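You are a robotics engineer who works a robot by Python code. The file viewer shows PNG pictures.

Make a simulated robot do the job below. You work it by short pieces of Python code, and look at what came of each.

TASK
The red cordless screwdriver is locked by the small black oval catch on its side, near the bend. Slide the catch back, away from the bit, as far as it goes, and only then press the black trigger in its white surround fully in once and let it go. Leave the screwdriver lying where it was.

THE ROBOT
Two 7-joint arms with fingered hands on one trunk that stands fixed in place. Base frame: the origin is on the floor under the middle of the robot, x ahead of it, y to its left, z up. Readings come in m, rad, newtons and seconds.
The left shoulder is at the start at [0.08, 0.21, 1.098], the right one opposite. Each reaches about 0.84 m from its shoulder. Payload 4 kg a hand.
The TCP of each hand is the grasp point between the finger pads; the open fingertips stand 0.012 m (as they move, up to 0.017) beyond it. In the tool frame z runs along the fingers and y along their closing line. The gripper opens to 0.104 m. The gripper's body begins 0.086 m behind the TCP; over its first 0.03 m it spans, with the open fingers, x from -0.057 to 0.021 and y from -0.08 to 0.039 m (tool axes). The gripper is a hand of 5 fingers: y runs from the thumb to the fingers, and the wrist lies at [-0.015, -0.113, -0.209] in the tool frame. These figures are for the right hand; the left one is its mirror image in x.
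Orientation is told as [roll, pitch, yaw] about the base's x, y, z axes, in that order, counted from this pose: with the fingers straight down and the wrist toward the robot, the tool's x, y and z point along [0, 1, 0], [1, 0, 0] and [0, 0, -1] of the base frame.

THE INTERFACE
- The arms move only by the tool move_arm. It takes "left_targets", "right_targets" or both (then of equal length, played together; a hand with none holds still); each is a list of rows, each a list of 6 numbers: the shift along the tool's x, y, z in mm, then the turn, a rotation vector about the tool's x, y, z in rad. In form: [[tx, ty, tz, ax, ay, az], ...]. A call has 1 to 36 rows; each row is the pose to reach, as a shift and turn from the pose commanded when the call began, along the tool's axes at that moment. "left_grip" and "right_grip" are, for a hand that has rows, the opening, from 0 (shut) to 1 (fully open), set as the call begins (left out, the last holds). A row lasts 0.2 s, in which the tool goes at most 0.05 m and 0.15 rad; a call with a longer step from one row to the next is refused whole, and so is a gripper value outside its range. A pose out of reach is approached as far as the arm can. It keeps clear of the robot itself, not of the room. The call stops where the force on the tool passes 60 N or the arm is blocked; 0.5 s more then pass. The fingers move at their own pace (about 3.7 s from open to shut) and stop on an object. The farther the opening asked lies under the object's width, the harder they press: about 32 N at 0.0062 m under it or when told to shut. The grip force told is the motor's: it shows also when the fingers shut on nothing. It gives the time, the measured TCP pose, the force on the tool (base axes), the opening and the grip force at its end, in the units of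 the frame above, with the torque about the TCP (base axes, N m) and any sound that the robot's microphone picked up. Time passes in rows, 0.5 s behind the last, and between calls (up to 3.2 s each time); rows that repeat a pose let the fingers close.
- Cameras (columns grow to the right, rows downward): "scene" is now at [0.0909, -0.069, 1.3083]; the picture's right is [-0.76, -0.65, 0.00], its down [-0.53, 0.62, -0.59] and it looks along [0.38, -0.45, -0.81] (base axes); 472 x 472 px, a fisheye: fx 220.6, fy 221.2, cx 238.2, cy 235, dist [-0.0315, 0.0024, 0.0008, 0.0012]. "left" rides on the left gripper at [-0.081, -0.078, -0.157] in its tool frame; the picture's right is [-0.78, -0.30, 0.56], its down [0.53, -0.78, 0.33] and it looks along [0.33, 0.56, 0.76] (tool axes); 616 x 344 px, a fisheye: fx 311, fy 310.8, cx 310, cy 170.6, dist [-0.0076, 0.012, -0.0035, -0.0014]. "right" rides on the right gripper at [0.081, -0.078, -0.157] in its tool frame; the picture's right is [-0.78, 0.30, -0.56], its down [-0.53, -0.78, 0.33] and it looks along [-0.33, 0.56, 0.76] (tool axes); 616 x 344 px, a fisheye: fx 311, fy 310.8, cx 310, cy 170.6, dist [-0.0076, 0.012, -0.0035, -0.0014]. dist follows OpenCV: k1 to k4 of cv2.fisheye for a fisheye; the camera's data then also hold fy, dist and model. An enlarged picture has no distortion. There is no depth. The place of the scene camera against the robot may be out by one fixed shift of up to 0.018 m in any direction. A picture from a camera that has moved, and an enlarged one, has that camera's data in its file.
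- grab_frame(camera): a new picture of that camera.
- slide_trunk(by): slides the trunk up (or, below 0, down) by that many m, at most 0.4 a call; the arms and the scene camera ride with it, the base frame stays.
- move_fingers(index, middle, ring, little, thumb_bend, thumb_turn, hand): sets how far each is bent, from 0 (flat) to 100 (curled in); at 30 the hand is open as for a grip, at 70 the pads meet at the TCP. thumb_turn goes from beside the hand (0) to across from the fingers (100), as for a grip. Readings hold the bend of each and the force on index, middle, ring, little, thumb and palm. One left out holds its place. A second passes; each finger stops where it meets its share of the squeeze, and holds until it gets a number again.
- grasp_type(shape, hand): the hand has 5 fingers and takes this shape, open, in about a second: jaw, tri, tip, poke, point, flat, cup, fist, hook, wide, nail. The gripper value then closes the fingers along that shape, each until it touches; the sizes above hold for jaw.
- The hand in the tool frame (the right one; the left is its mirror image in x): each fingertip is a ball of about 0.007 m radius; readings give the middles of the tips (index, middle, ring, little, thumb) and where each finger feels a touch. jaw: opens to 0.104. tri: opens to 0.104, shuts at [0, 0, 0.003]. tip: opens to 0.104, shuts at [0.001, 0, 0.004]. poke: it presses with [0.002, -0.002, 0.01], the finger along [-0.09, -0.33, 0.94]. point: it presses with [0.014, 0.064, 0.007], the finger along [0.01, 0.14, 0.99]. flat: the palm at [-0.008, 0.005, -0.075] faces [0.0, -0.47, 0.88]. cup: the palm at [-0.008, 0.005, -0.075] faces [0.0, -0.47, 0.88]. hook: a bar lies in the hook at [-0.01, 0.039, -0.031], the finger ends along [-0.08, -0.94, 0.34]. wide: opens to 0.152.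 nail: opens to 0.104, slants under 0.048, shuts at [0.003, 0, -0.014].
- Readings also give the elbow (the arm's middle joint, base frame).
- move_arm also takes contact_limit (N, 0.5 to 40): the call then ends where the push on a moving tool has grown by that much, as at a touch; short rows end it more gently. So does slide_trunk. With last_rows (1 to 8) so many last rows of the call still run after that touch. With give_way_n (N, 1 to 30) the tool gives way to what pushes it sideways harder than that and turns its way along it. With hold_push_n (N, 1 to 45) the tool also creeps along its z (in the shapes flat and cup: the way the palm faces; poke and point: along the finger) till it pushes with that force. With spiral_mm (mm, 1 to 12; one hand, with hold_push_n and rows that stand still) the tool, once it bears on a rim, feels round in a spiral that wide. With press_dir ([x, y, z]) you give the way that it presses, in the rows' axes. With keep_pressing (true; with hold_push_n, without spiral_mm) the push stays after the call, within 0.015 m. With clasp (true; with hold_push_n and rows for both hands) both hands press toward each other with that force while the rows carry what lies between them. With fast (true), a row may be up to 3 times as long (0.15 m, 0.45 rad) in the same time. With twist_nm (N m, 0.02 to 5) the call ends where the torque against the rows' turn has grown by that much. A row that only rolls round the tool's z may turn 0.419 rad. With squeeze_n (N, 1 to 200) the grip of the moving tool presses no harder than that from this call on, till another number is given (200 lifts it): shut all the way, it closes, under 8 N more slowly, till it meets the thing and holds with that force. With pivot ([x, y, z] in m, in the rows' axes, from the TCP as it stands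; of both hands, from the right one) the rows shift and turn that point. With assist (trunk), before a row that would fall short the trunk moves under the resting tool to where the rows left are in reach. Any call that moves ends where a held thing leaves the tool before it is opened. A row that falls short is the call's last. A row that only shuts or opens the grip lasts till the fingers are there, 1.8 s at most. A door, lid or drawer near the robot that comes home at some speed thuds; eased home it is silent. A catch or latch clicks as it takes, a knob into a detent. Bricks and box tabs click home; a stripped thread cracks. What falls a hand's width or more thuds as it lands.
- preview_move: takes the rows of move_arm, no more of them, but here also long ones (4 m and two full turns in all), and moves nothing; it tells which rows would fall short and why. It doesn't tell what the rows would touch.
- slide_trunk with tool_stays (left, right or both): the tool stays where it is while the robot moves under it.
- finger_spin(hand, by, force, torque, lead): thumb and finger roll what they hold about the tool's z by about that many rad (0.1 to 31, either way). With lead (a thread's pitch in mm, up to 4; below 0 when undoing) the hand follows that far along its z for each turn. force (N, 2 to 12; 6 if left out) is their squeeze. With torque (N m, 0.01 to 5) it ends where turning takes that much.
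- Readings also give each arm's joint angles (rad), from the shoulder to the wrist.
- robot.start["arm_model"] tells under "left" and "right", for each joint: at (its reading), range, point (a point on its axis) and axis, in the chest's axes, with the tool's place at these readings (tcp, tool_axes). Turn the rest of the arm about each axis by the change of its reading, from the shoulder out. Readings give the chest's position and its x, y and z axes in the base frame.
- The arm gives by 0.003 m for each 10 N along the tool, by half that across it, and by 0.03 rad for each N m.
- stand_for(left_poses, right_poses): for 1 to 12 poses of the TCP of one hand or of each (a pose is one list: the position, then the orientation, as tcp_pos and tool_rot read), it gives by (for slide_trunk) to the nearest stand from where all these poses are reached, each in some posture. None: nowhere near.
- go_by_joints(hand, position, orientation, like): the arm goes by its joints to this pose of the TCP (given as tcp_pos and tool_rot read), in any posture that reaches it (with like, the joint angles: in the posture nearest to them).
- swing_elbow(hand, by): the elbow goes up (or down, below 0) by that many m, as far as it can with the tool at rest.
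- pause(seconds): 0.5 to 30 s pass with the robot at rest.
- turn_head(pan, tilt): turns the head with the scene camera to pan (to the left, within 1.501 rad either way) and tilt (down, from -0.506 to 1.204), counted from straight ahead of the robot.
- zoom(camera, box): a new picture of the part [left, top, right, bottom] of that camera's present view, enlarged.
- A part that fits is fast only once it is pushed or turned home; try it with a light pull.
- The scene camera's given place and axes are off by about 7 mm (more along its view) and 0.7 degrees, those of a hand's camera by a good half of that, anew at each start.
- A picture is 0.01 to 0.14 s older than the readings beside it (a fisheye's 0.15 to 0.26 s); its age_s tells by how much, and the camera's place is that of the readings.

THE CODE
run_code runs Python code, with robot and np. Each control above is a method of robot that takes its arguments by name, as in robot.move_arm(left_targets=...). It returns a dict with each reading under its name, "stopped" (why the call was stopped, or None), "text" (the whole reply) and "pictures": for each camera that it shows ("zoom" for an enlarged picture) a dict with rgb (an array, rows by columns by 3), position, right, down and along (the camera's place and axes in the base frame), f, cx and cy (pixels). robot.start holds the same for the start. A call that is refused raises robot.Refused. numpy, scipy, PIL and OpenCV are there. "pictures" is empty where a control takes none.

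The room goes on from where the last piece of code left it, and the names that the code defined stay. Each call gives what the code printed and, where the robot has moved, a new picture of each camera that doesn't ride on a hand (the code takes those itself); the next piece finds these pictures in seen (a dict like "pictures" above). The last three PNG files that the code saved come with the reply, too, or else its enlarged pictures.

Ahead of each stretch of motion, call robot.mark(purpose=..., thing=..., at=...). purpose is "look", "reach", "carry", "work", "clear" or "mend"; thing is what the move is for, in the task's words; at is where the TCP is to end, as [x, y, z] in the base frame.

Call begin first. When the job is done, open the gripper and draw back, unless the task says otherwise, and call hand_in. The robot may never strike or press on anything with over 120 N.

Request:
begin()

```text
The code runs in /workdir/runs/start0.
time_s: 0.0
left_tcp_pos: [0.5841, 0.0551, 1.0537]
left_tool_rot: [0.002, 0.001, -0.001]
left_force: [-0.7, 0.5, -0.6]
left_torque: [0.04, -0.01, 0.01]
left_gripper_width: 0.1035
left_gripper_force: 0.1
left_shape: jaw
left_bend: [30.0, 30.0, 30.0, 30.0, 30.0, 97.0]
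left_finger forces: [0.0, 0.0, 0.0, 0.0, 0.0, 0.0]
left_fingertips: [[-0.0061, 0.0582, 0.0031], [0.0102, 0.0587, 0.0032], [0.0283, 0.0605, -0.0001], [0.0421, 0.0572, -0.0192], [0.0003, -0.0589, 0.002]]
left_joint angles: [-0.29, 1.285, -0.08, 1.344, -0.136, -2.009, 0.239]
left_elbow: [0.353, 0.1303, 0.9951]
right_tcp_pos: [0.4359, -0.3395, 0.9996]
right_tool_rot: [0.0, 0.001, 0.0]
right_force: [0.0, 0.1, -0.4]
right_torque: [0.0, -0.03, 0.02]
right_gripper_width: 0.1037
right_gripper_force: 0.1
right_shape: jaw
right_bend: [30.0, 30.0, 30.0, 30.0, 30.0, 97.0]
right_finger forces: [0.0, 0.1, 0.0, 0.0, 0.0, 0.0]
right_fingertips: [[0.0064, 0.0588, 0.0036], [-0.0111, 0.0594, 0.0036], [-0.0288, 0.0584, 0.0002], [-0.0429, 0.0572, -0.0189], [-0.0003, -0.0588, 0.0019]]
right_joint angles: [1.042, 1.101, -0.569, 1.963, 0.974, -2.014, 0.269]
right_elbow: [0.201, -0.4411, 0.9467]
trunk travel left (down, up): [-0.473, 0.367]
chest position: [0.0032, -0.0013, 1.0976]
chest axes: [[1.0, 0.0, -0.0028], [0.0, 1.0, 0.0012], [0.0028, -0.0012, 1.0]]
head pan, tilt: [-0.867, 0.942]
at 0 s; pictures: scene
```

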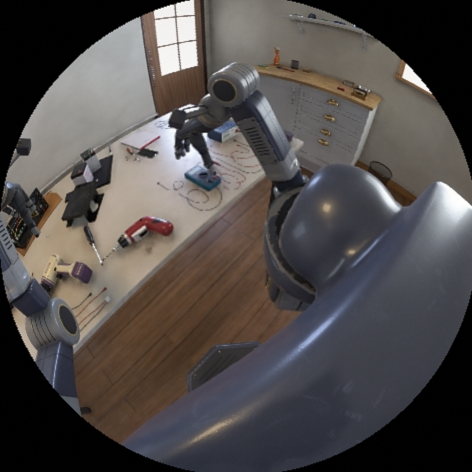

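```python
print(robot.start.keys())
for k,v in robot.start.items():
    if k not in('pictures','text'): print(k,v)
p=robot.start['pictures']['scene']
print({k:v for k,v in p.items() if k!='rgb'})
z=robot.zoom(camera='scene',box=[95,195,185,285])
print(z['text'])
print({k:v for k,v in z['pictures']['zoom'].items() if k!='rgb'}, z['pictures']['zoom']['rgb'].shape)
from PIL import Image
Image.fromarray(z['pictures']['zoom']['rgb']).save('z.png')
r=robot.grab_frame(camera='right'); l=robot.grab_frame(camera='left')
Image.fromarray(r['pictures']['right']['rgb']).save('r.png')
Image.fromarray(l['pictures']['left']['rgb']).save('l.png')
```

```text
dict_keys(['stopped', 'text', 'time_s', 'left_tcp_pos', 'left_tool_rot', 'left_force', 'left_torque', 'left_gripper_width', 'left_gripper_force', 'left_shape', 'left_bend', 'left_finger forces', 'left_fingertips', 'left_joint angles', 'left_elbow', 'right_tcp_pos', 'right_tool_rot', 'right_force', 'right_torque', 'right_gripper_width', 'right_gripper_force', 'right_shape', 'right_bend', 'right_finger forces', 'right_fingertips', 'right_joint angles', 'right_elbow', 'trunk travel left (down, up)', 'chest position', 'chest axes', 'head pan, tilt', 'pictures', 'arm_model'])
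stopped None
time_s 0.0
left_tcp_pos [0.5841, 0.0551, 1.0537]
left_tool_rot [0.002, 0.001, -0.001]
left_force [-0.7, 0.5, -0.6]
left_torque [0.04, -0.01, 0.01]
left_gripper_width 0.1035
left_gripper_force 0.1
left_shape jaw
left_bend [30.0, 30.0, 30.0, 30.0, 30.0, 97.0]
left_finger forces [0.0, 0.0, 0.0, 0.0, 0.0, 0.0]
left_fingertips [[-0.0061, 0.0582, 0.0031], [0.0102, 0.0587, 0.0032], [0.0283, 0.0605, -0.0001], [0.0421, 0.0572, -0.0192], [0.0003, -0.0589, 0.002]]
left_joint angles [-0.29, 1.285, -0.08, 1.344, -0.136, -2.009, 0.239]
left_elbow [0.353, 0.1303, 0.9951]
right_tcp_pos [0.4359, -0.3395, 0.9996]
right_tool_rot [0.0, 0.001, 0.0]
right_force [0.0, 0.1, -0.4]
right_torque [0.0, -0.03, 0.02]
right_gripper_width 0.1037
right_gripper_force 0.1
right_shape jaw
right_bend [30.0, 30.0, 30.0, 30.0, 30.0, 97.0]
right_finger forces [0.0, 0.1, 0.0, 0.0, 0.0, 0.0]
right_fingertips [[0.0064, 0.0588, 0.0036], [-0.0111, 0.0594, 0.0036], [-0.0288, 0.0584, 0.0002], [-0.0429, 0.0572, -0.0189], [-0.0003, -0.0588, 0.0019]]
right_joint angles [1.042, 1.101, -0.569, 1.963, 0.974, -2.014, 0.269]
right_elbow [0.201, -0.4411, 0.9467]
trunk travel left (down, up) [-0.473, 0.367]
chest position [0.0032, -0.0013, 1.0976]
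chest axes [[1.0, 0.0, -0.0028], [0.0, 1.0, 0.0012], [0.0028, -0.0012, 1.0]]
head pan, tilt [-0.867, 0.942]
arm_model {'left': {'at': [-0.28903, 1.28526, -0.08098, 1.3439, -0.13561, -2.00818, 0.23981], 'range': [[-1.8675, 1.8675], [-1.15192, 2.16421], [-2.56563, 2.56563], [0.03491, 2.56563], [-2.86234, 2.86234], [-2.00713, 2.00713], [-3.00197, 3.00197]], 'point': [[0.0768, 0.2114, 0.0701], [0.077, 0.2113, 0.0001], [0.1598, 0.1867, -0.025], [0.3483, 0.1323, -0.1027], [0.374, 0.1164, -0.0095], [0.4647, 0.0727, 0.168], [0.507, 0.0727, 0.1123]], 'axis': [[-0.0028, 0.0012, 1.0], [-0.285, -0.9585, 0.0004], [-0.9205, 0.2738, 0.2788], [-0.3057, -0.949, -0.0773], [-0.4442, 0.214, -0.87], [-0.1891, -0.9716, -0.1424], [-0.6052, 0.0011, 0.796]], 'slides': [False, False, False, False, False, False, False], 'tcp': [0.579, 0.0574, -0.0407], 'tool_axes': [[0.0001, 1.0, -0.0013], [1.0, -0.0001, 0.0043], [0.0043, -0.0013, -1.0]]}, 'right': {'at': [1.04214, 1.10078, -0.56898, 1.9628, 0.97424, -2.01394, 0.26965], 'range': [[-1.8675, 1.8675], [-1.15192, 2.16421], [-2.56563, 2.56563], [0.03491, 2.56563], [-2.86234, 2.86234], [-2.00713, 2.00713], [-3.00197, 3.00197]], 'point': [[0.0768, -0.2086, 0.0706], [0.077, -0.2087, 0.0006], [0.1176, -0.278, -0.04], [0.1991, -0.4386, -0.1497], [0.2274, -0.4008, -0.0638], [0.3159, -0.3514, 0.1133], [0.3582, -0.3515, 0.0576]], 'axis': [[0.0028, -0.0012, -1.0], [-0.8635, -0.5044, -0.0018], [0.451, -0.7704, -0.4507], [-0.6057, -0.6351, 0.4795], [0.4335, 0.2419, 0.8681], [0.2118, -0.9637, 0.1628], [0.6054, -0.0014, -0.796]], 'slides': [False, False, False, False, False, False, False], 'tcp': [0.4303, -0.3368, -0.0955], 'tool_axes': [[0.0002, 1.0, -0.0016], [1.0, -0.0002, 0.0044], [0.0044, -0.0016, -1.0]]}}
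{'position': array([ 0.0909, -0.069 ,  1.3083]), 'right': array([-0.7625, -0.647 ,  0.0013]), 'down': array([-0.5252,  0.6178, -0.5852]), 'along': array([ 0.3778, -0.4469, -0.8109]), 'f': 220.6, 'cx': 238.2, 'cy': 235.0, 'fy': 221.2, 'dist': array([-0.0315,  0.0024,  0.0008,  0.0012]), 'model': 'fisheye', 'age_s': 0.232}
3.92 times; it has an f, cx and cy of its own
{'position': array([ 0.0909, -0.069 ,  1.3083]), 'right': array([-0.7625, -0.647 ,  0.0013]), 'down': array([-0.5252,  0.6178, -0.5852]), 'along': array([ 0.3778, -0.4469, -0.8109]), 'f': 865.6, 'cx': 684.9, 'cy': 211.3, 'age_s': 0.232} (472, 472, 3)
at 0 s; pictures: z.png, r.png, l.png
```

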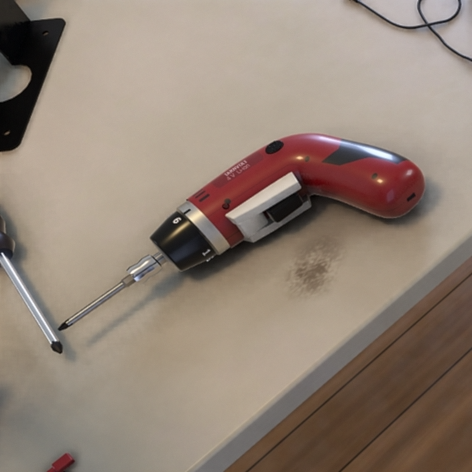

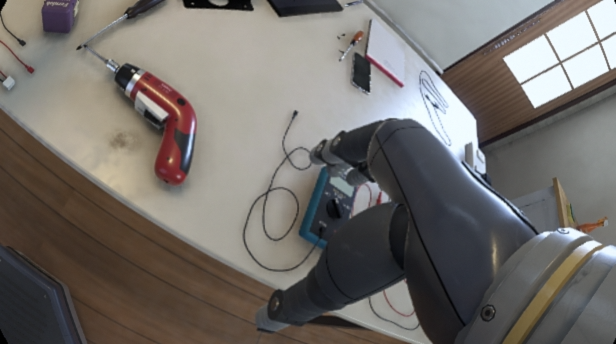

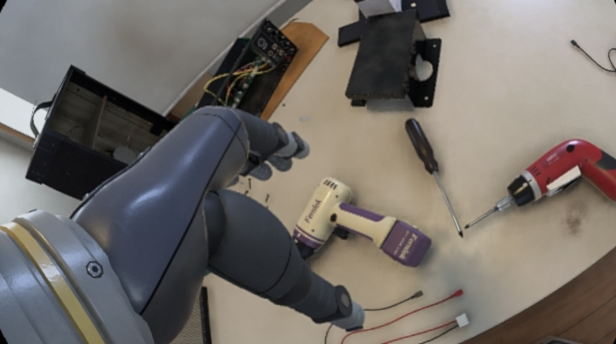

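```python
def zm(cam,box,name):
    z=robot.zoom(camera=cam,box=box); p=z['pictures']['zoom']
    Image.fromarray(p['rgb']).save(name); print(name,z['text'],p['rgb'].shape,{k:v for k,v in p.items() if k!='rgb'})
    return p
S0=robot.start['pictures']['scene']
Z0=z['pictures']['zoom']
R0=r['pictures']['right'];L0=l['pictures']['left']
ZS=zm('scene',[120,200,175,255],'zs.png')
ZR=zm('right',[70,35,220,195],'zr.png')
ZL=zm('left',[460,110,616,250],'zl.png')
```

```text
zs.png 6.87 times; it has an f, cx and cy of its own (472, 472, 3) {'position': array([ 0.0909, -0.069 ,  1.3083]), 'right': array([-0.7625, -0.647 ,  0.0013]), 'down': array([-0.5252,  0.6178, -0.5852]), 'along': array([ 0.3778, -0.4469, -0.8109]), 'f': 1516.1, 'cx': 919.8, 'cy': 294.5, 'age_s': 0.232}
zr.png 2.57 times; it has an f, cx and cy of its own (616, 616, 3) {'position': array([ 0.3587, -0.2565,  1.155 ]), 'right': array([ 0.2979, -0.7759,  0.5561]), 'down': array([-0.7766, -0.5357, -0.3315]), 'along': array([ 0.5551, -0.3331, -0.7622]), 'f': 799.8, 'cx': 854.5, 'cy': 509.5, 'age_s': 0.222}
zl.png 1.90 times; it has an f, cx and cy of its own (616, 616, 3) {'position': array([ 0.5075, -0.027 ,  1.2108]), 'right': array([-0.2982, -0.7763, -0.5555]), 'down': array([-0.7769,  0.5354, -0.3313]), 'along': array([ 0.5546,  0.3327, -0.7627]), 'f': 591.7, 'cx': -310.6, 'cy': 277.8, 'age_s': 0.172}
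at 0 s; pictures: zs.png, zr.png, zl.png
```

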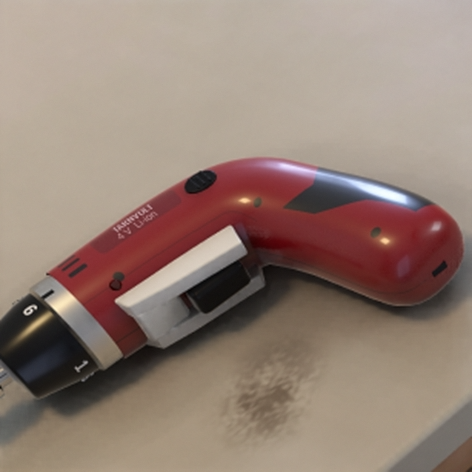

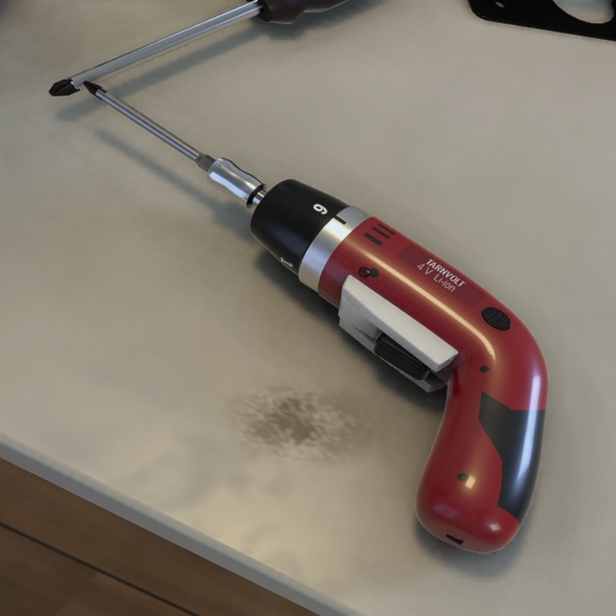

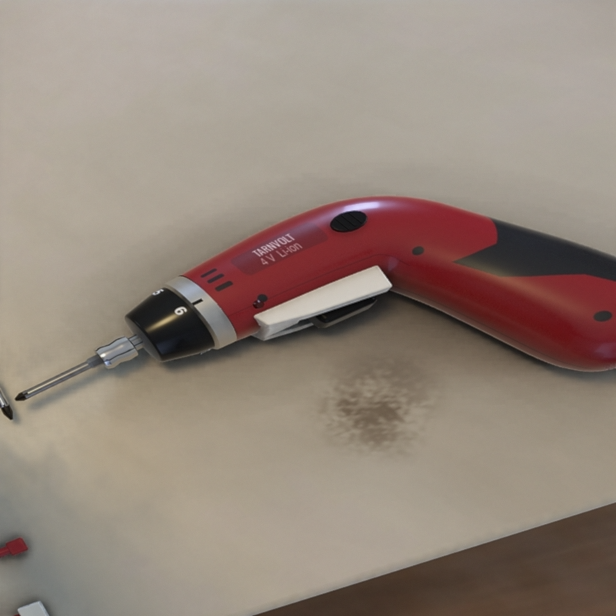

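```python
import cv2
def ray(p,uv):
    u,v=uv
    if p.get('model')=='fisheye':
        K=np.array([[p['f'],0,p['cx']],[0,p['fy'],p['cy']],[0,0,1]])
        x,y=cv2.fisheye.undistortPoints(np.array([[[u,v]]],float),K,np.array(p['dist'],float))[0,0]
    else:
        x=(u-p['cx'])/p['f'];y=(v-p['cy'])/p['f']
    d=x*np.array(p['right'])+y*np.array(p['down'])+np.array(p['along'])
    return np.array(p['position']),d/np.linalg.norm(d)
def proj(p,X):
    d=np.array(X)-p['position'];c=np.array([d@p['right'],d@p['down'],d@p['along']])
    if p.get('model')=='fisheye':
        K=np.array([[p['f'],0,p['cx']],[0,p['fy'],p['cy']],[0,0,1]])
        return cv2.fisheye.distortPoints(np.array([[c[:2]/c[2]]]),K,np.array(p['dist'],float))[0,0]
    return np.array([p['cx']+p['f']*c[0]/c[2],p['cy']+p['f']*c[1]/c[2]])
def tri(*obs):
    A=np.zeros((3,3));b=np.zeros(3);rs=[ray(p,uv) for p,uv in obs]
    for o,d in rs:
        M=np.eye(3)-np.outer(d,d);A+=M;b+=M@o
    X=np.linalg.solve(A,b)
    return X,[round(1000*np.linalg.norm(np.cross(X-o,d)),1) for o,d in rs]
np.set_printoptions(precision=4,suppress=True)
F={'catch':[(ZS,(200,182)),(ZR,(496,319)),(ZL,(349,221))],
'tip':[(Z0,(59,329)),(ZR,(84,83)),(ZL,(16,399))],
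'scr1':[(ZS,(257,203)),(ZR,(484,369)),(ZL,(418,251))],
'scr2':[(ZS,(376,233)),(ZR,(463,477)),(ZL,(602,316))],
'w1':[(ZS,(231,226)),(ZR,(458,352)),(ZL,(377,266))],
'w2':[(ZS,(247,252)),(ZR,(436,372)),(ZL,(392,286))],
'w3':[(ZS,(115,300)),(ZR,(349,277)),(ZL,(254,316))],
'six':[(ZS,(30,310)),(ZR,(320,209)),(ZL,(180,311))],
'mark':[(ZS,(48,294)),(ZR,(340,220)),(ZL,(197,302))],
'blk':[(ZS,(285,207)),(ZR,(481,392)),(ZL,(455,262))],
'mantip':[(Z0,(61,353)),(ZR,(50,92)),(ZL,(12,419))],
'stain':[(ZS,(275,398)),(ZR,(295,422)),(ZL,(372,407))],
}
for k,o in F.items():
    print(k,tri(*o),'hand only',tri(*o[1:]))
ZR2=zm('right',[150,75,210,135],'zr2.png')
ZR3=zm('right',[120,80,180,140],'zr3.png')
ZL2=zm('left',[540,130,600,190],'zl2.png')
```

```text
catch (array([ 0.595 , -0.1981,  0.8046]), [np.float64(9.4), np.float64(8.2), np.float64(4.4)]) hand only (array([ 0.5955, -0.2036,  0.7965]), [np.float64(3.7), np.float64(3.7)])
tip (array([ 0.5946, -0.0157,  0.7778]), [np.float64(10.0), np.float64(6.2), np.float64(6.1)]) hand only (array([ 0.5935, -0.02  ,  0.7739]), [np.float64(3.2), np.float64(3.2)])
scr1 (array([ 0.5694, -0.2075,  0.8022]), [np.float64(9.0), np.float64(7.9), np.float64(4.1)]) hand only (array([ 0.5696, -0.213 ,  0.7943]), [np.float64(3.3), np.float64(3.3)])
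scr2 (array([ 0.5167, -0.229 ,  0.8043]), [np.float64(7.8), np.float64(7.2), np.float64(3.7)]) hand only (array([ 0.5162, -0.2342,  0.7969]), [np.float64(3.2), np.float64(3.2)])
w1 (array([ 0.572 , -0.194 ,  0.7972]), [np.float64(8.9), np.float64(7.5), np.float64(4.1)]) hand only (array([ 0.5721, -0.1991,  0.7898]), [np.float64(3.1), np.float64(3.1)])
w2 (array([ 0.5607, -0.1921,  0.7918]), [np.float64(9.3), np.float64(7.8), np.float64(5.7)]) hand only (array([ 0.5605, -0.1974,  0.7854]), [np.float64(4.4), np.float64(4.4)])
w3 (array([ 0.5757, -0.1405,  0.7957]), [np.float64(9.6), np.float64(7.9), np.float64(4.4)]) hand only (array([ 0.5755, -0.1451,  0.7881]), [np.float64(3.2), np.float64(3.2)])
six (array([ 0.5938, -0.115 ,  0.8   ]), [np.float64(9.7), np.float64(7.3), np.float64(4.8)]) hand only (array([ 0.5935, -0.1194,  0.7938]), [np.float64(3.1), np.float64(3.1)])
mark (array([ 0.5937, -0.1239,  0.8017]), [np.float64(9.7), np.float64(7.3), np.float64(4.7)]) hand only (array([ 0.5935, -0.1284,  0.7953]), [np.float64(3.0), np.float64(3.0)])
blk (array([ 0.5581, -0.2132,  0.8027]), [np.float64(8.3), np.float64(7.7), np.float64(4.0)]) hand only (array([ 0.5582, -0.2183,  0.7948]), [np.float64(3.5), np.float64(3.5)])
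mantip (array([ 0.587 , -0.0063,  0.767 ]), [np.float64(9.7), np.float64(5.2), np.float64(6.3)]) hand only (array([ 0.5856, -0.011 ,  0.7651]), [np.float64(2.8), np.float64(2.8)])
stain (array([ 0.5176, -0.1587,  0.759 ]), [np.float64(6.8), np.float64(5.6), np.float64(5.1)]) hand only (array([ 0.5169, -0.1623,  0.7553]), [np.float64(3.9), np.float64(3.9)])
zr2.png 7.39 times; it has an f, cx and cy of its own (616, 616, 3) {'position': array([ 0.3587, -0.2565,  1.155 ]), 'right': array([ 0.2979, -0.7759,  0.5561]), 'down': array([-0.7766, -0.5357, -0.3315]), 'along': array([ 0.5551, -0.3331, -0.7622]), 'f': 2297.9, 'cx': 1367.9, 'cy': 848.4, 'age_s': 0.222}
zr3.png 7.07 times; it has an f, cx and cy of its own (616, 616, 3) {'position': array([ 0.3587, -0.2565,  1.155 ]), 'right': array([ 0.2979, -0.7759,  0.5561]), 'down': array([-0.7766, -0.5357, -0.3315]), 'along': array([ 0.5551, -0.3331, -0.7622]), 'f': 2199.0, 'cx': 1597.3, 'cy': 804.5, 'age_s': 0.222}
zl2.png 4.43 times; it has an f, cx and cy of its own (616, 616, 3) {'position': array([ 0.5075, -0.027 ,  1.2108]), 'right': array([-0.2982, -0.7763, -0.5555]), 'down': array([-0.7769,  0.5354, -0.3313]), 'along': array([ 0.5546,  0.3327, -0.7627]), 'f': 1377.4, 'cx': -1259.9, 'cy': 376.7, 'age_s': 0.172}
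at 0 s; pictures: zr2.png, zr3.png, zl2.png
```

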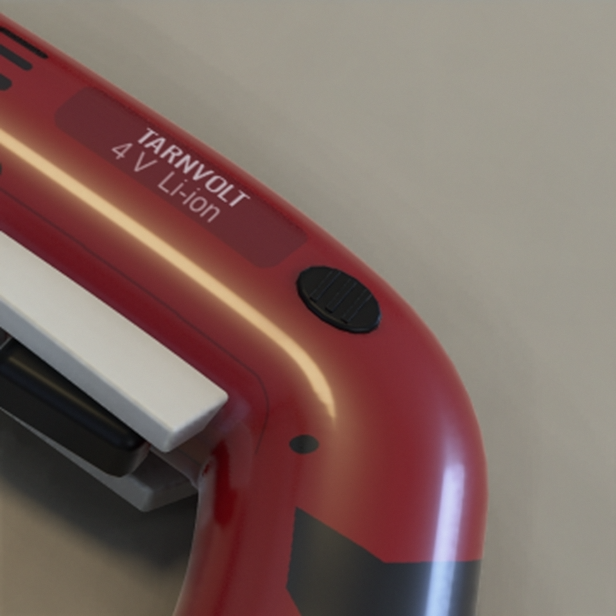

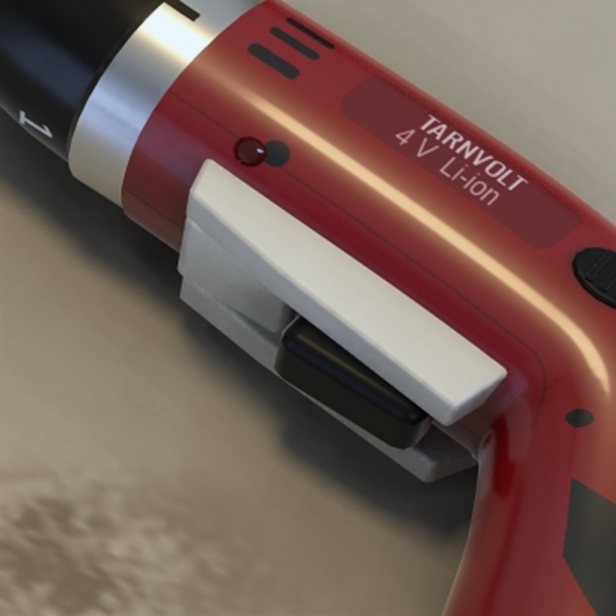

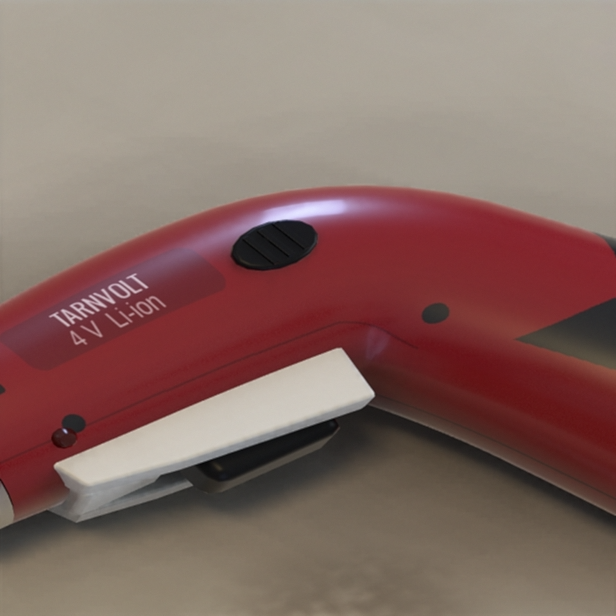

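```python
ZS2=zm('scene',[130,220,158,248],'zs2.png')
ZH=zm('scene',[160,80,250,170],'zh.png')
ZH2=zm('scene',[0,130,130,330],'zh2.png')
```

```text
zs2.png 7.98 times; it has an f, cx and cy of its own (472, 472, 3) {'position': array([ 0.0909, -0.069 ,  1.3083]), 'right': array([-0.7625, -0.647 ,  0.0013]), 'down': array([-0.5252,  0.6178, -0.5852]), 'along': array([ 0.3778, -0.4469, -0.8109]), 'f': 1760.7, 'cx': 1047.4, 'cy': 244.4, 'age_s': 0.232}
zh.png 3.48 times; it has an f, cx and cy of its own (472, 472, 3) {'position': array([ 0.0909, -0.069 ,  1.3083]), 'right': array([-0.7625, -0.647 ,  0.0013]), 'down': array([-0.5252,  0.6178, -0.5852]), 'along': array([ 0.3778, -0.4469, -0.8109]), 'f': 767.1, 'cx': 388.9, 'cy': 705.0, 'age_s': 0.232}
zh2.png 0.50 times; it has an f, cx and cy of its own (472, 472, 3) {'position': array([ 0.0909, -0.069 ,  1.3083]), 'right': array([-0.7625, -0.647 ,  0.0013]), 'down': array([-0.5252,  0.6178, -0.5852]), 'along': array([ 0.3778, -0.4469, -0.8109]), 'f': 110.0, 'cx': 235.8, 'cy': 235.8, 'age_s': 0.232}
at 0 s; pictures: zs2.png, zh.png, zh2.png
```

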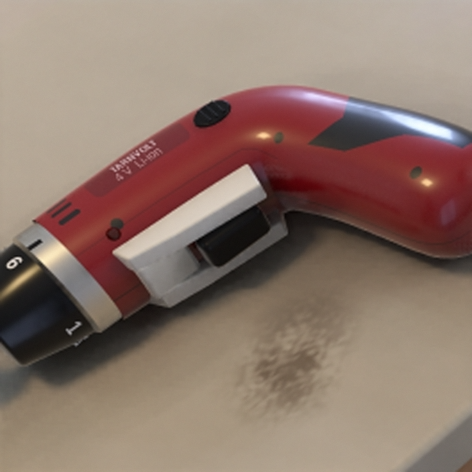

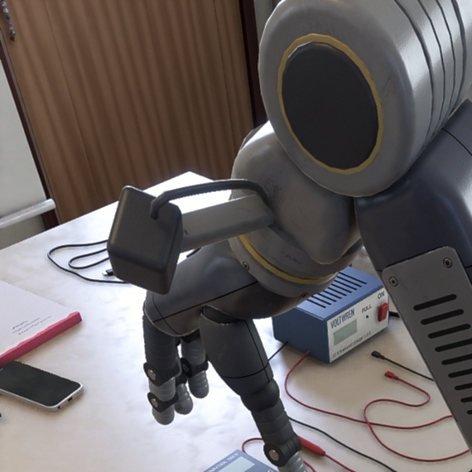

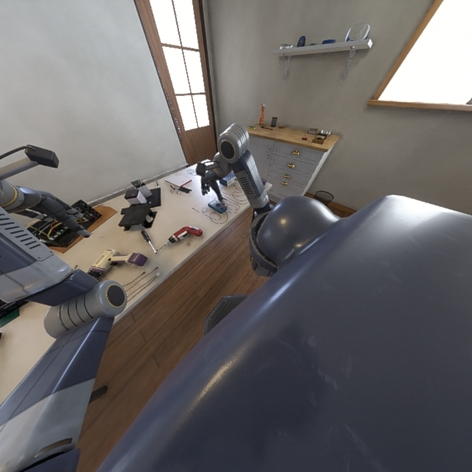

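```python
from PIL import ImageDraw
from scipy.spatial.transform import Rotation as Rot
from scipy.optimize import least_squares
def crop(p,box,s,name,gamma=0.6,step=20):
    im=(255*(p['rgb']/255.)**gamma).astype(np.uint8)
    I=Image.fromarray(im).crop(box).resize((int((box[2]-box[0])*s),int((box[3]-box[1])*s)),Image.BICUBIC)
    d=ImageDraw.Draw(I)
    for x in range((box[0]//step+1)*step,box[2],step):
        d.text(((x+.5-box[0])*s-8,0),str(x),fill=(255,255,0))
        for y in range((box[1]//step+1)*step,box[3],step):
            X=(x+.5-box[0])*s;Y=(y+.5-box[1])*s
            d.line([X-2,Y,X+2,Y],fill=(0,255,255));d.line([X,Y-2,X,Y+2],fill=(0,255,255))
    for y in range((box[1]//step+1)*step,box[3],step): d.text((0,(y+.5-box[1])*s-5),str(y),fill=(255,255,0))
    I.save(name)
crop(ZS2,(100,90,320,320),4,'a.png')
crop(ZR3,(160,140,540,500),2.5,'b.png')
crop(ZL2,(40,200,420,540),2.5,'c.png')
```

```text
at 0 s; pictures: a.png, b.png, c.png
```

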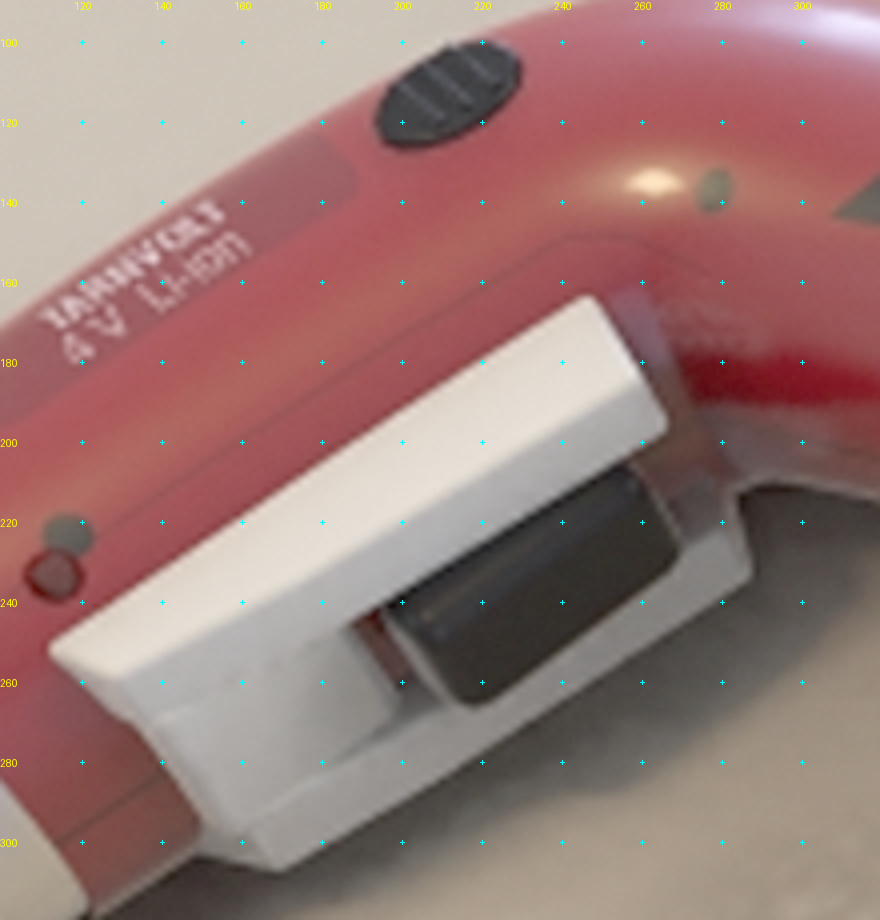

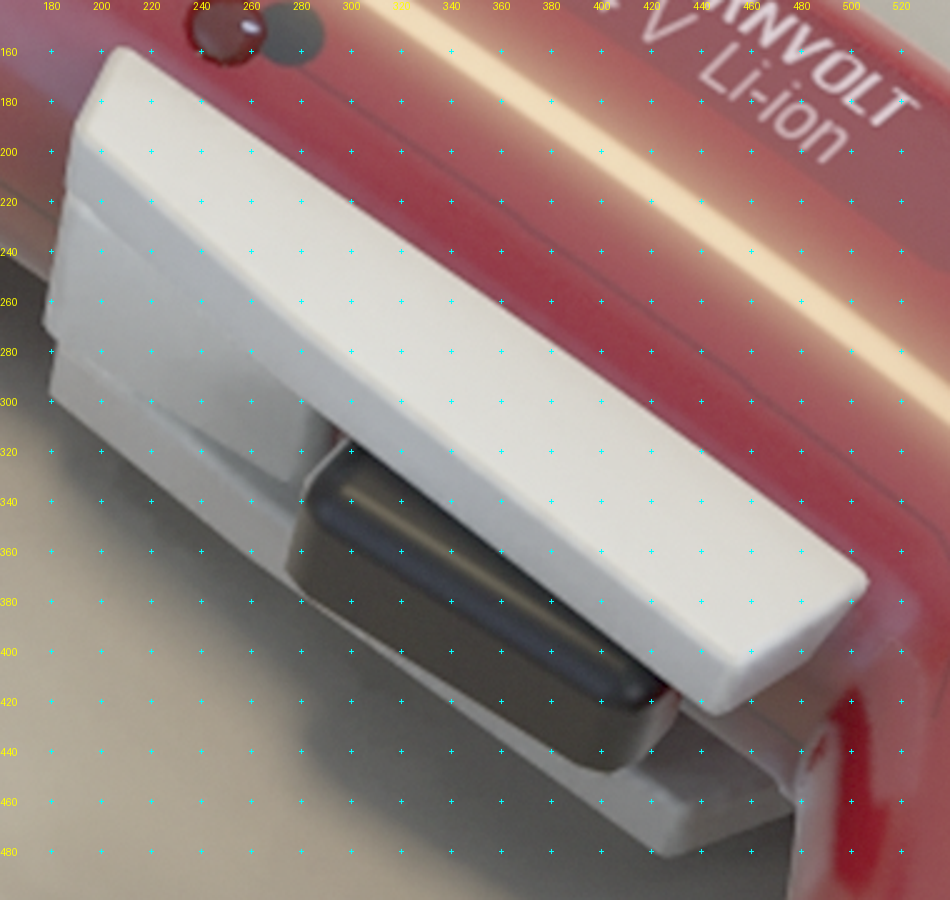

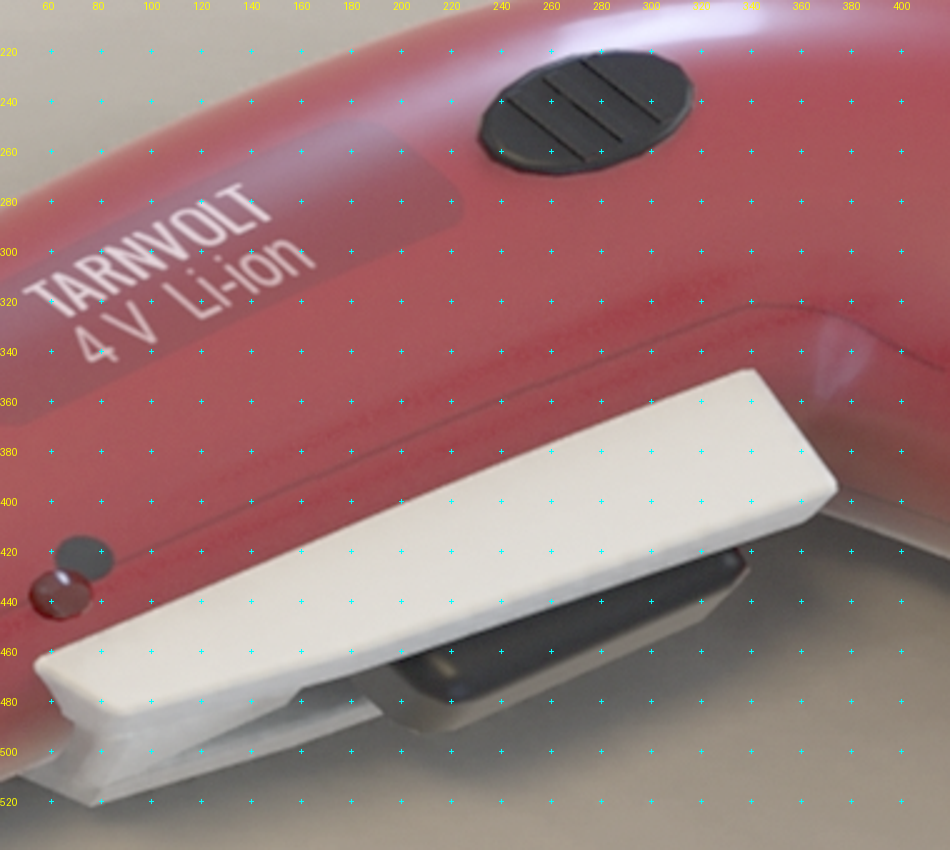

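```python
for p_ in (S0,Z0,ZS,ZS2,ZH): p_['cam']='scene'
for p_ in (R0,ZR,ZR2,ZR3): p_['cam']='right'
for p_ in (L0,ZL,ZL2): p_['cam']='left'
CAL={'scene':np.zeros(6),'right':np.zeros(6),'left':np.zeros(6)}
def cal(p,C=None):
    c=(C or CAL)[p['cam']]
    M=np.array([p['right'],p['down'],p['along']]).T
    M2=M@Rot.from_rotvec(c[3:]).as_matrix()
    q=dict(p);q['position']=p['position']+M@c[:3];q['right'],q['down'],q['along']=M2.T
    return q
def T(*obs,C=None): 
    X,e=tri(*[(cal(p,C),uv) for p,uv in obs]); return X,[float(x) for x in e]
G={'catch':[(ZS2,(211.5,112)),(ZR2,(339,298)),(ZL2,(274,243))],
'led':[(ZS2,(113,233)),(ZR3,(250,151)),(ZL2,(64,437))],
'scr0':[(ZS2,(116.5,223.5)),(ZR3,(276,153)),(ZL2,(73,423))],
'scr1':[(ZS2,(278,137)),(ZR2,(304,444)),(ZL2,(435,313))],
'w1':[(ZS2,(247,163)),(ZR3,(506,368)),(ZL2,(340,347))],
'w2':[(ZS2,(259,182)),(ZR3,(453,406)),(ZL2,(374,392))],
'w3':[(ZS2,(111,251)),(ZR3,(208,157)),(ZL2,(53,464))],
'w4':[(ZS2,(129,259)),(ZR3,(189,191)),(ZL2,(85,486))],
'w5':[(ZS2,(169,307)),(ZR3,(179,297)),(ZL2,(76,522))],
}
for k in('tip','scr2','six','mark','blk','mantip'): G[k]=F[k]
KNOWN=[]  # (picture, uv, X, sigma px)
def bundle(G,KNOWN):
    keys=list(G)
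    X0=np.array([T(*G[k])[0] for k in keys]).ravel()
    def res(v):
        C={'scene':v[:6],'right':v[6:12],'left':v[12:18]};X=v[18:].reshape(-1,3);r=[]
        r+=list(v[:3]/0.008)+list(v[3:6]/0.008)
        for o in(6,12): r+=list(v[o:o+3]/0.0025)+list(v[o+3:o+6]/0.0045)
        for k,x in zip(keys,X):
            for p,uv in G[k]: r+=list((proj(cal(p,C),x)-uv)/1.5)
        for p,uv,x,s in KNOWN: r+=list((proj(cal(p,C),x)-uv)/s)
        return np.array(r)
    s=least_squares(res,np.r_[CAL['scene'],CAL['right'],CAL['left'],X0],loss='soft_l1',f_scale=2,x_scale=0.001)
    v=s.x;CAL.update({'scene':v[:6],'right':v[6:12],'left':v[12:18]});print(CAL,s.cost)
    for k in keys: print(k,*T(*G[k]))
bundle(G,KNOWN)
print('w2low',T((ZS2,(266.5,196)),(ZR3,(446,426))))
print('w6 lower cheek bottom',T((ZS2,(288,233)),(ZR3,(426,483))))
print('w6 lower cheek top',T((ZS2,(280,221)),(ZR3,(433,463))))
print('trig top rear',T((ZS2,(258,212)),(ZR3,(411,420)),(ZL2,(336,428))))
print('trig top front',T((ZS2,(208,248)),(ZR3,(287,342)),(ZL2,(222,479))))
print('trig bot rear',T((ZS2,(269,231)),(ZR3,(401,448)),(ZL2,(320,448))))
print('trig bot front',T((ZS2,(218,266)),(ZR3,(275,368)),(ZL2,(212,492))))
```

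```text
{'scene': array([ 0.0067,  0.0007,  0.0086, -0.0045,  0.0066,  0.0081]), 'right': array([ 0.0023, -0.0011, -0.0008,  0.0016,  0.0031, -0.0024]), 'left': array([-0.0001,  0.0021,  0.0012, -0.0015, -0.0021,  0.003 ])} 8.36351967147232
catch [ 0.5972 -0.2028  0.7949] [0.1, 0.2, 0.2]
led [ 0.5807 -0.1482  0.7907] [0.2, 0.1, 0.1]
scr0 [ 0.5824 -0.1512  0.7917] [0.2, 0.1, 0.1]
scr1 [ 0.5712 -0.2124  0.7918] [0.2, 0.1, 0.1]
w1 [ 0.5736 -0.1983  0.7879] [0.2, 0.2, 0.0]
w2 [ 0.5626 -0.1958  0.7876] [0.2, 0.4, 0.2]
w3 [ 0.5771 -0.1436  0.7877] [0.2, 0.2, 0.1]
w4 [ 0.57   -0.1454  0.7869] [0.3, 0.1, 0.2]
w5 [ 0.5682 -0.1468  0.7566] [0.1, 0.2, 0.1]
tip [ 0.5945 -0.0184  0.7724] [0.0, 0.4, 0.3]
scr2 [ 0.5174 -0.2339  0.7932] [0.2, 0.3, 0.2]
six [ 0.5947 -0.1182  0.7922] [0.1, 0.1, 0.1]
mark [ 0.5947 -0.1272  0.7937] [0.1, 0.1, 0.2]
blk [ 0.5595 -0.2179  0.7921] [0.2, 0.1, 0.1]
mantip [ 0.5869 -0.0089  0.7618] [0.7, 0.7, 0.4]
w2low (array([ 0.5625, -0.1956,  0.7796]), [0.0, 0.0])
w6 lower cheek bottom (array([ 0.5631, -0.1955,  0.7559]), [0.1, 0.1])
w6 lower cheek top (array([ 0.5635, -0.1954,  0.7635]), [0.1, 0.1])
trig top rear (array([ 0.5611, -0.1901,  0.777 ]), [0.4, 0.4, 0.3])
trig top front (array([ 0.5612, -0.1683,  0.7771]), [0.1, 0.3, 0.3])
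trig bot rear (array([ 0.5606, -0.1897,  0.7659]), [0.3, 1.0, 0.8])
trig bot front (array([ 0.5606, -0.1677,  0.7674]), [0.3, 0.3, 0.2])
at 0 s; pictures: none, as the robot has not moved
```

```python
RB=np.array([[0,1,0],[1,0,0],[0,0,-1]],float).T
def Rm(rpy): return Rot.from_euler('xyz',rpy).as_matrix()@RB
def rpy(R): return Rot.from_matrix(R@RB.T).as_euler('xyz')
def pose(s,h): return np.array(s[h+'_tcp_pos']),Rm(s[h+'_tool_rot'])
def tips(s,h):
    p,R=pose(s,h); return p+np.array(s[h+'_fingertips'])@R.T
def zm(cam,box,name=None):
    z=robot.zoom(camera=cam,box=[int(b) for b in box]); p=z['pictures']['zoom'];p['cam']=cam
    if name: Image.fromarray(p['rgb']).save(name)
    return p
def overlay(p,name,pts=[],balls=[],s=1.5,gamma=0.7):
    q=cal(p);I=Image.fromarray((255*(p['rgb']/255.)**gamma).astype(np.uint8));I=I.resize((int(I.width*s),int(I.height*s)),Image.BICUBIC);d=ImageDraw.Draw(I)
    for X in pts:
        u,v=(proj(q,X)+.5)*s;d.ellipse([u-1,v-1,u+1,v+1],fill=(0,255,0))
    for X in balls:
        a=X-q['position'];a/=np.linalg.norm(a);e1=np.cross(a,[0,0,1]);e1/=np.linalg.norm(e1);e2=np.cross(a,e1)
        for t in np.linspace(0,6.283,24):
            u,v=(proj(q,X+0.007*(np.cos(t)*e1+np.sin(t)*e2))+.5)*s;d.ellipse([u-1,v-1,u+1,v+1],fill=(255,255,0))
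    if name: I.save(name)
    return I
ring=[np.array([0.5947+0.022*np.cos(t),y,0.7718+0.022*np.sin(t)]) for t in np.linspace(0,6.283,40) for y in(-0.124,-0.134,-0.18)]
I1=overlay(ZR,None,ring,s=1.2);I2=overlay(ZL,None,ring,s=1.2)
def side(*Is,name='o.png'):
    W=sum(i.width for i in Is);H=max(i.height for i in Is);o=Image.new('RGB',(W,H));x=0
    for i in Is:o.paste(i,(x,0));x+=i.width
    o.save(name)
side(I1,I2,name='a.png')
st=robot.start
TR=zm('right',[220,120,440,340]);TL=zm('left',[200,120,420,340])
side(overlay(TR,None,balls=tips(st,'right'),s=1.2),overlay(TL,None,balls=tips(st,'left'),s=1.2),name='b.png')
TS=zm('scene',[165,120,225,180]);TS2=zm('scene',[5,190,55,245])
side(overlay(TS,None,balls=tips(st,'right')),overlay(TS2,None,balls=tips(st,'left')),name='c.png')
def onz(p,uv,z):
    o,d=ray(cal(p),uv);return o+d*(z-o[2])/d[2]
print('edge',onz(ZR,(0,445),0.75),onz(ZR,(340,615),0.75),onz(ZL,(400,570),0.75))
print('manual sd',onz(L0,(412,122),0.76),onz(L0,(432,168),0.76),'purple',onz(L0,(428,245),0.8))
```

```text
edge [ 0.452  -0.0937  0.75  ] [ 0.4519 -0.2253  0.75  ] [ 0.4521 -0.1202  0.75  ]
manual sd [ 0.7954 -0.0348  0.76  ] [ 0.7048 -0.021   0.76  ] purple [0.5951 0.0347 0.8   ]
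at 0 s; pictures: a.png, b.png, c.png
```

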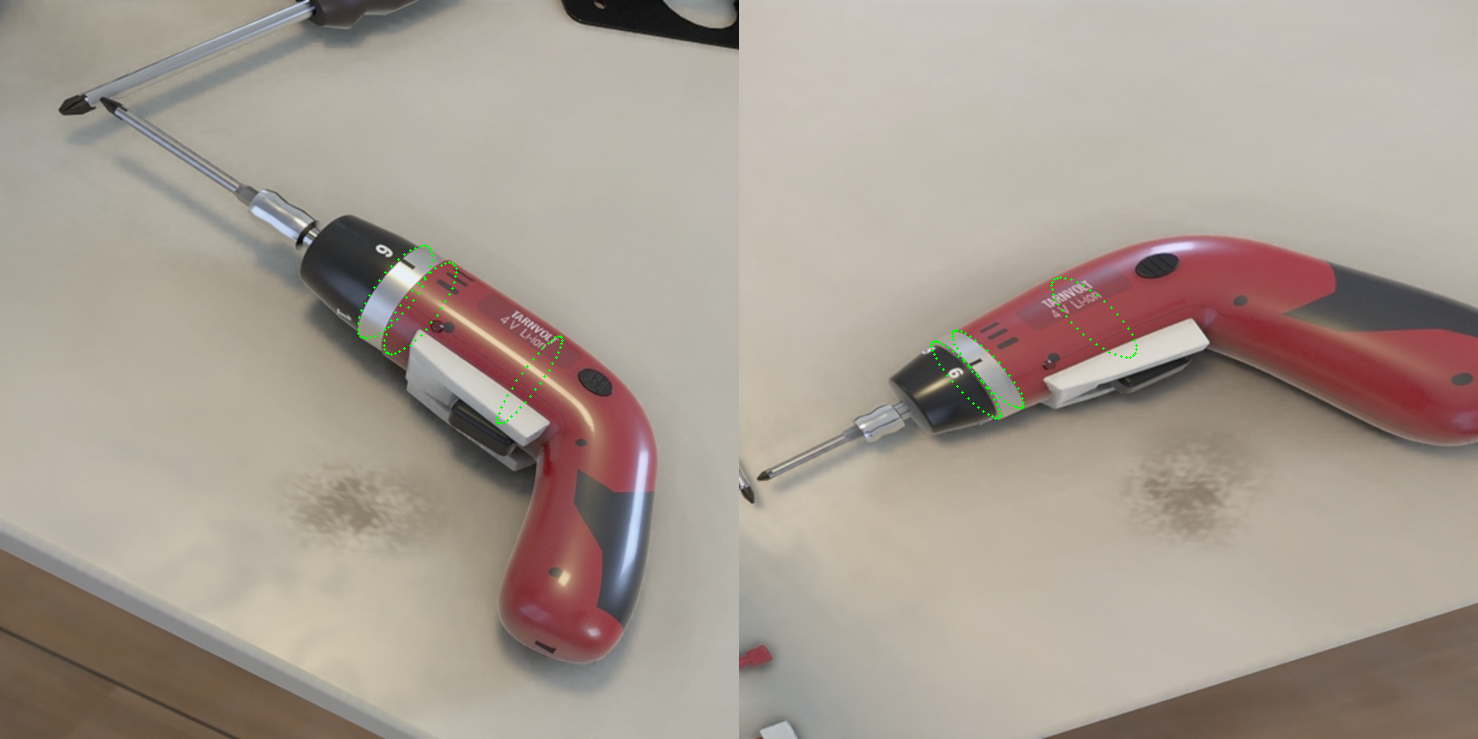

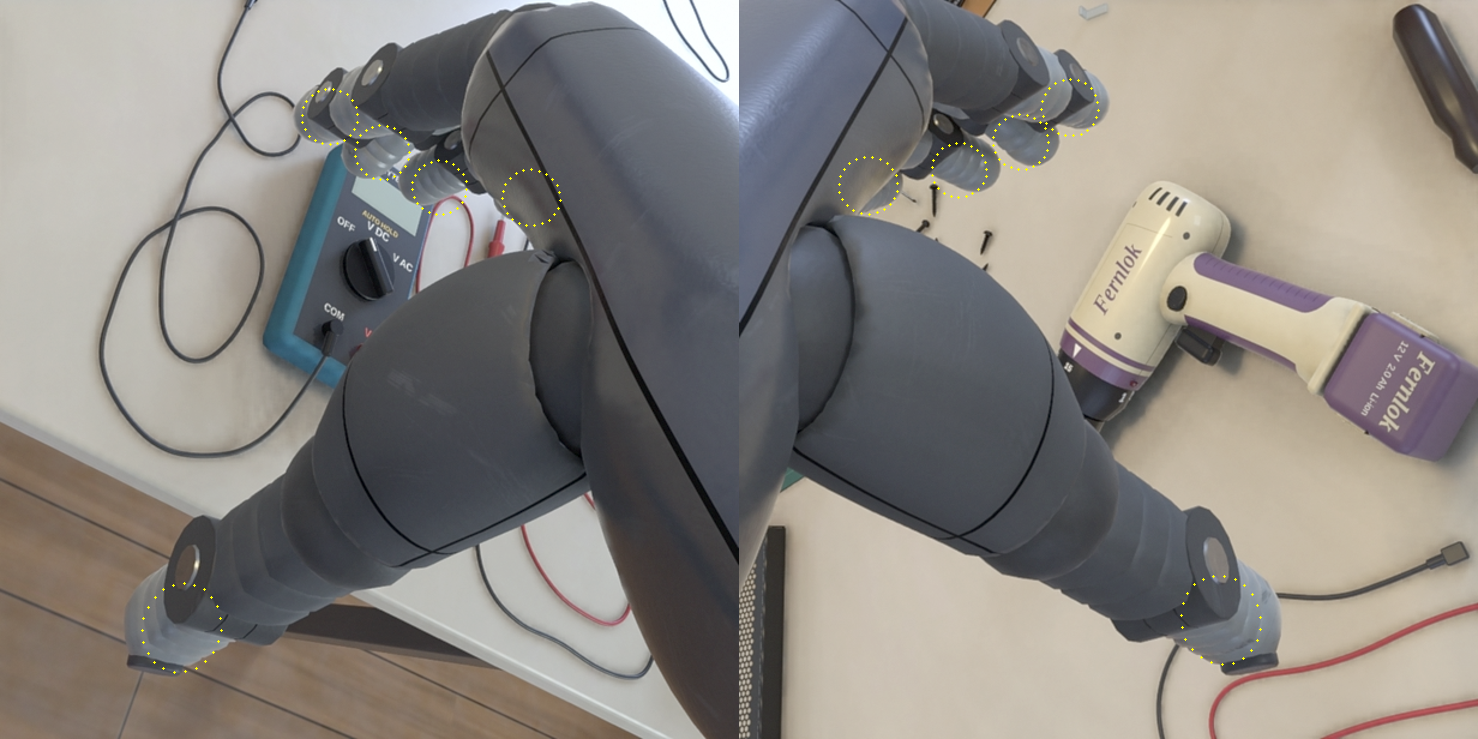

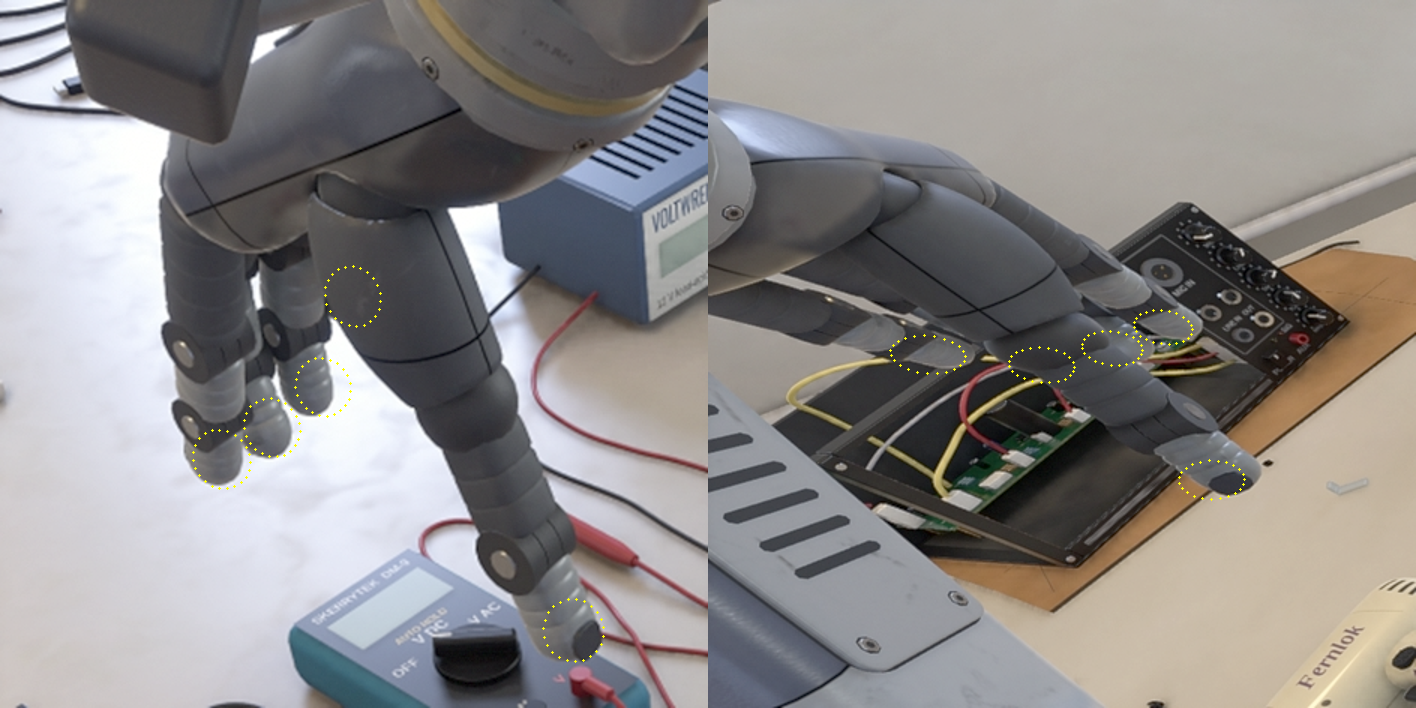

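```python
from scipy.spatial.transform import Slerp
D=np.pi/180
def row(P0,P):
    p0,R0_=P0;p,R=P
    return [float(x) for x in np.r_[1000*R0_.T@(p-p0),Rot.from_matrix(R0_.T@R).as_rotvec()]]
def curve(P0,P1,n,ctrl=None,rotend=1.0):
    sl=Slerp([0,1],Rot.from_matrix([P0[1],P1[1]]));out=[]
    for i in range(1,n+1):
        t=i/n;s=0.5*t+0.5*(3*t*t-2*t**3)
        c=(P0[0]+P1[0])/2 if ctrl is None else ctrl
        out.append(((1-s)**2*P0[0]+2*s*(1-s)*c+s*s*P1[0],sl(min(1,s/rotend)).as_matrix()))
    return out
RL=Rm([-22*D,0,0]); gL=np.array([0.5947,-0.1335,0.7745])
RC=Rm([15*D,-19*D,15*D]); catch=np.array([0.5972,-0.2028,0.7955])
print('poke dir',RC@np.array([-0.09,-0.33,0.94]))
RT=Rm([15*D,-30*D,8*D]); trig=np.array([0.5603,-0.179,0.7717])
PL0=pose(st,'left');PR0=pose(st,'right')
for nm,PR in (('catch',(catch+[0,0,0.01],RC)),('trig',(trig+[0.004,0,0.006],RT))):
    r=robot.preview_move(left_targets=[row(PL0,(gL-0.05*RL[:,2],RL)),row(PL0,(gL,RL))],right_targets=[row(PR0,(PR[0]+[0,0,0.06],PR[1])),row(PR0,PR)])
    print(nm,r['text'])
    print(' cams',gL+RL@[-0.081,-0.078,-0.157],PR[0]+PR[1]@[0.081,-0.078,-0.157],'wrists',gL+RL@[0.015,-0.113,-0.209],PR[0]+PR[1]@[-0.015,-0.113,-0.209])
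```

```text
poke dir [-0.049   0.1487 -0.988 ]
catch every row is in reach
left fingertips at the last pose, as now bent (base frame): [[0.653, -0.14, 0.775], [0.654, -0.124, 0.768], [0.655, -0.107, 0.765], [0.652, -0.086, 0.777], [0.536, -0.134, 0.774]]
right fingertips at the last pose, as now bent (base frame): [[0.648, -0.181, 0.824], [0.655, -0.196, 0.819], [0.659, -0.213, 0.819], [0.658, -0.233, 0.832], [0.543, -0.215, 0.785]]
 cams [ 0.5167 -0.1498  0.9504] [ 0.4619 -0.2001  0.9433] wrists [ 0.4817 -0.0413  0.9627] [ 0.4495 -0.3134  0.9559]
trig every row is in reach
left fingertips at the last pose, as now bent (base frame): [[0.653, -0.14, 0.775], [0.654, -0.124, 0.768], [0.655, -0.107, 0.765], [0.652, -0.086, 0.777], [0.536, -0.134, 0.774]]
right fingertips at the last pose, as now bent (base frame): [[0.613, -0.164, 0.806], [0.619, -0.18, 0.802], [0.621, -0.197, 0.802], [0.615, -0.217, 0.813], [0.514, -0.184, 0.747]]
 cams [ 0.5167 -0.1498  0.9504] [ 0.4067 -0.1632  0.8882] wrists [ 0.4817 -0.0413  0.9627] [ 0.3789 -0.2743  0.8927]
at 0 s; pictures: scene
```

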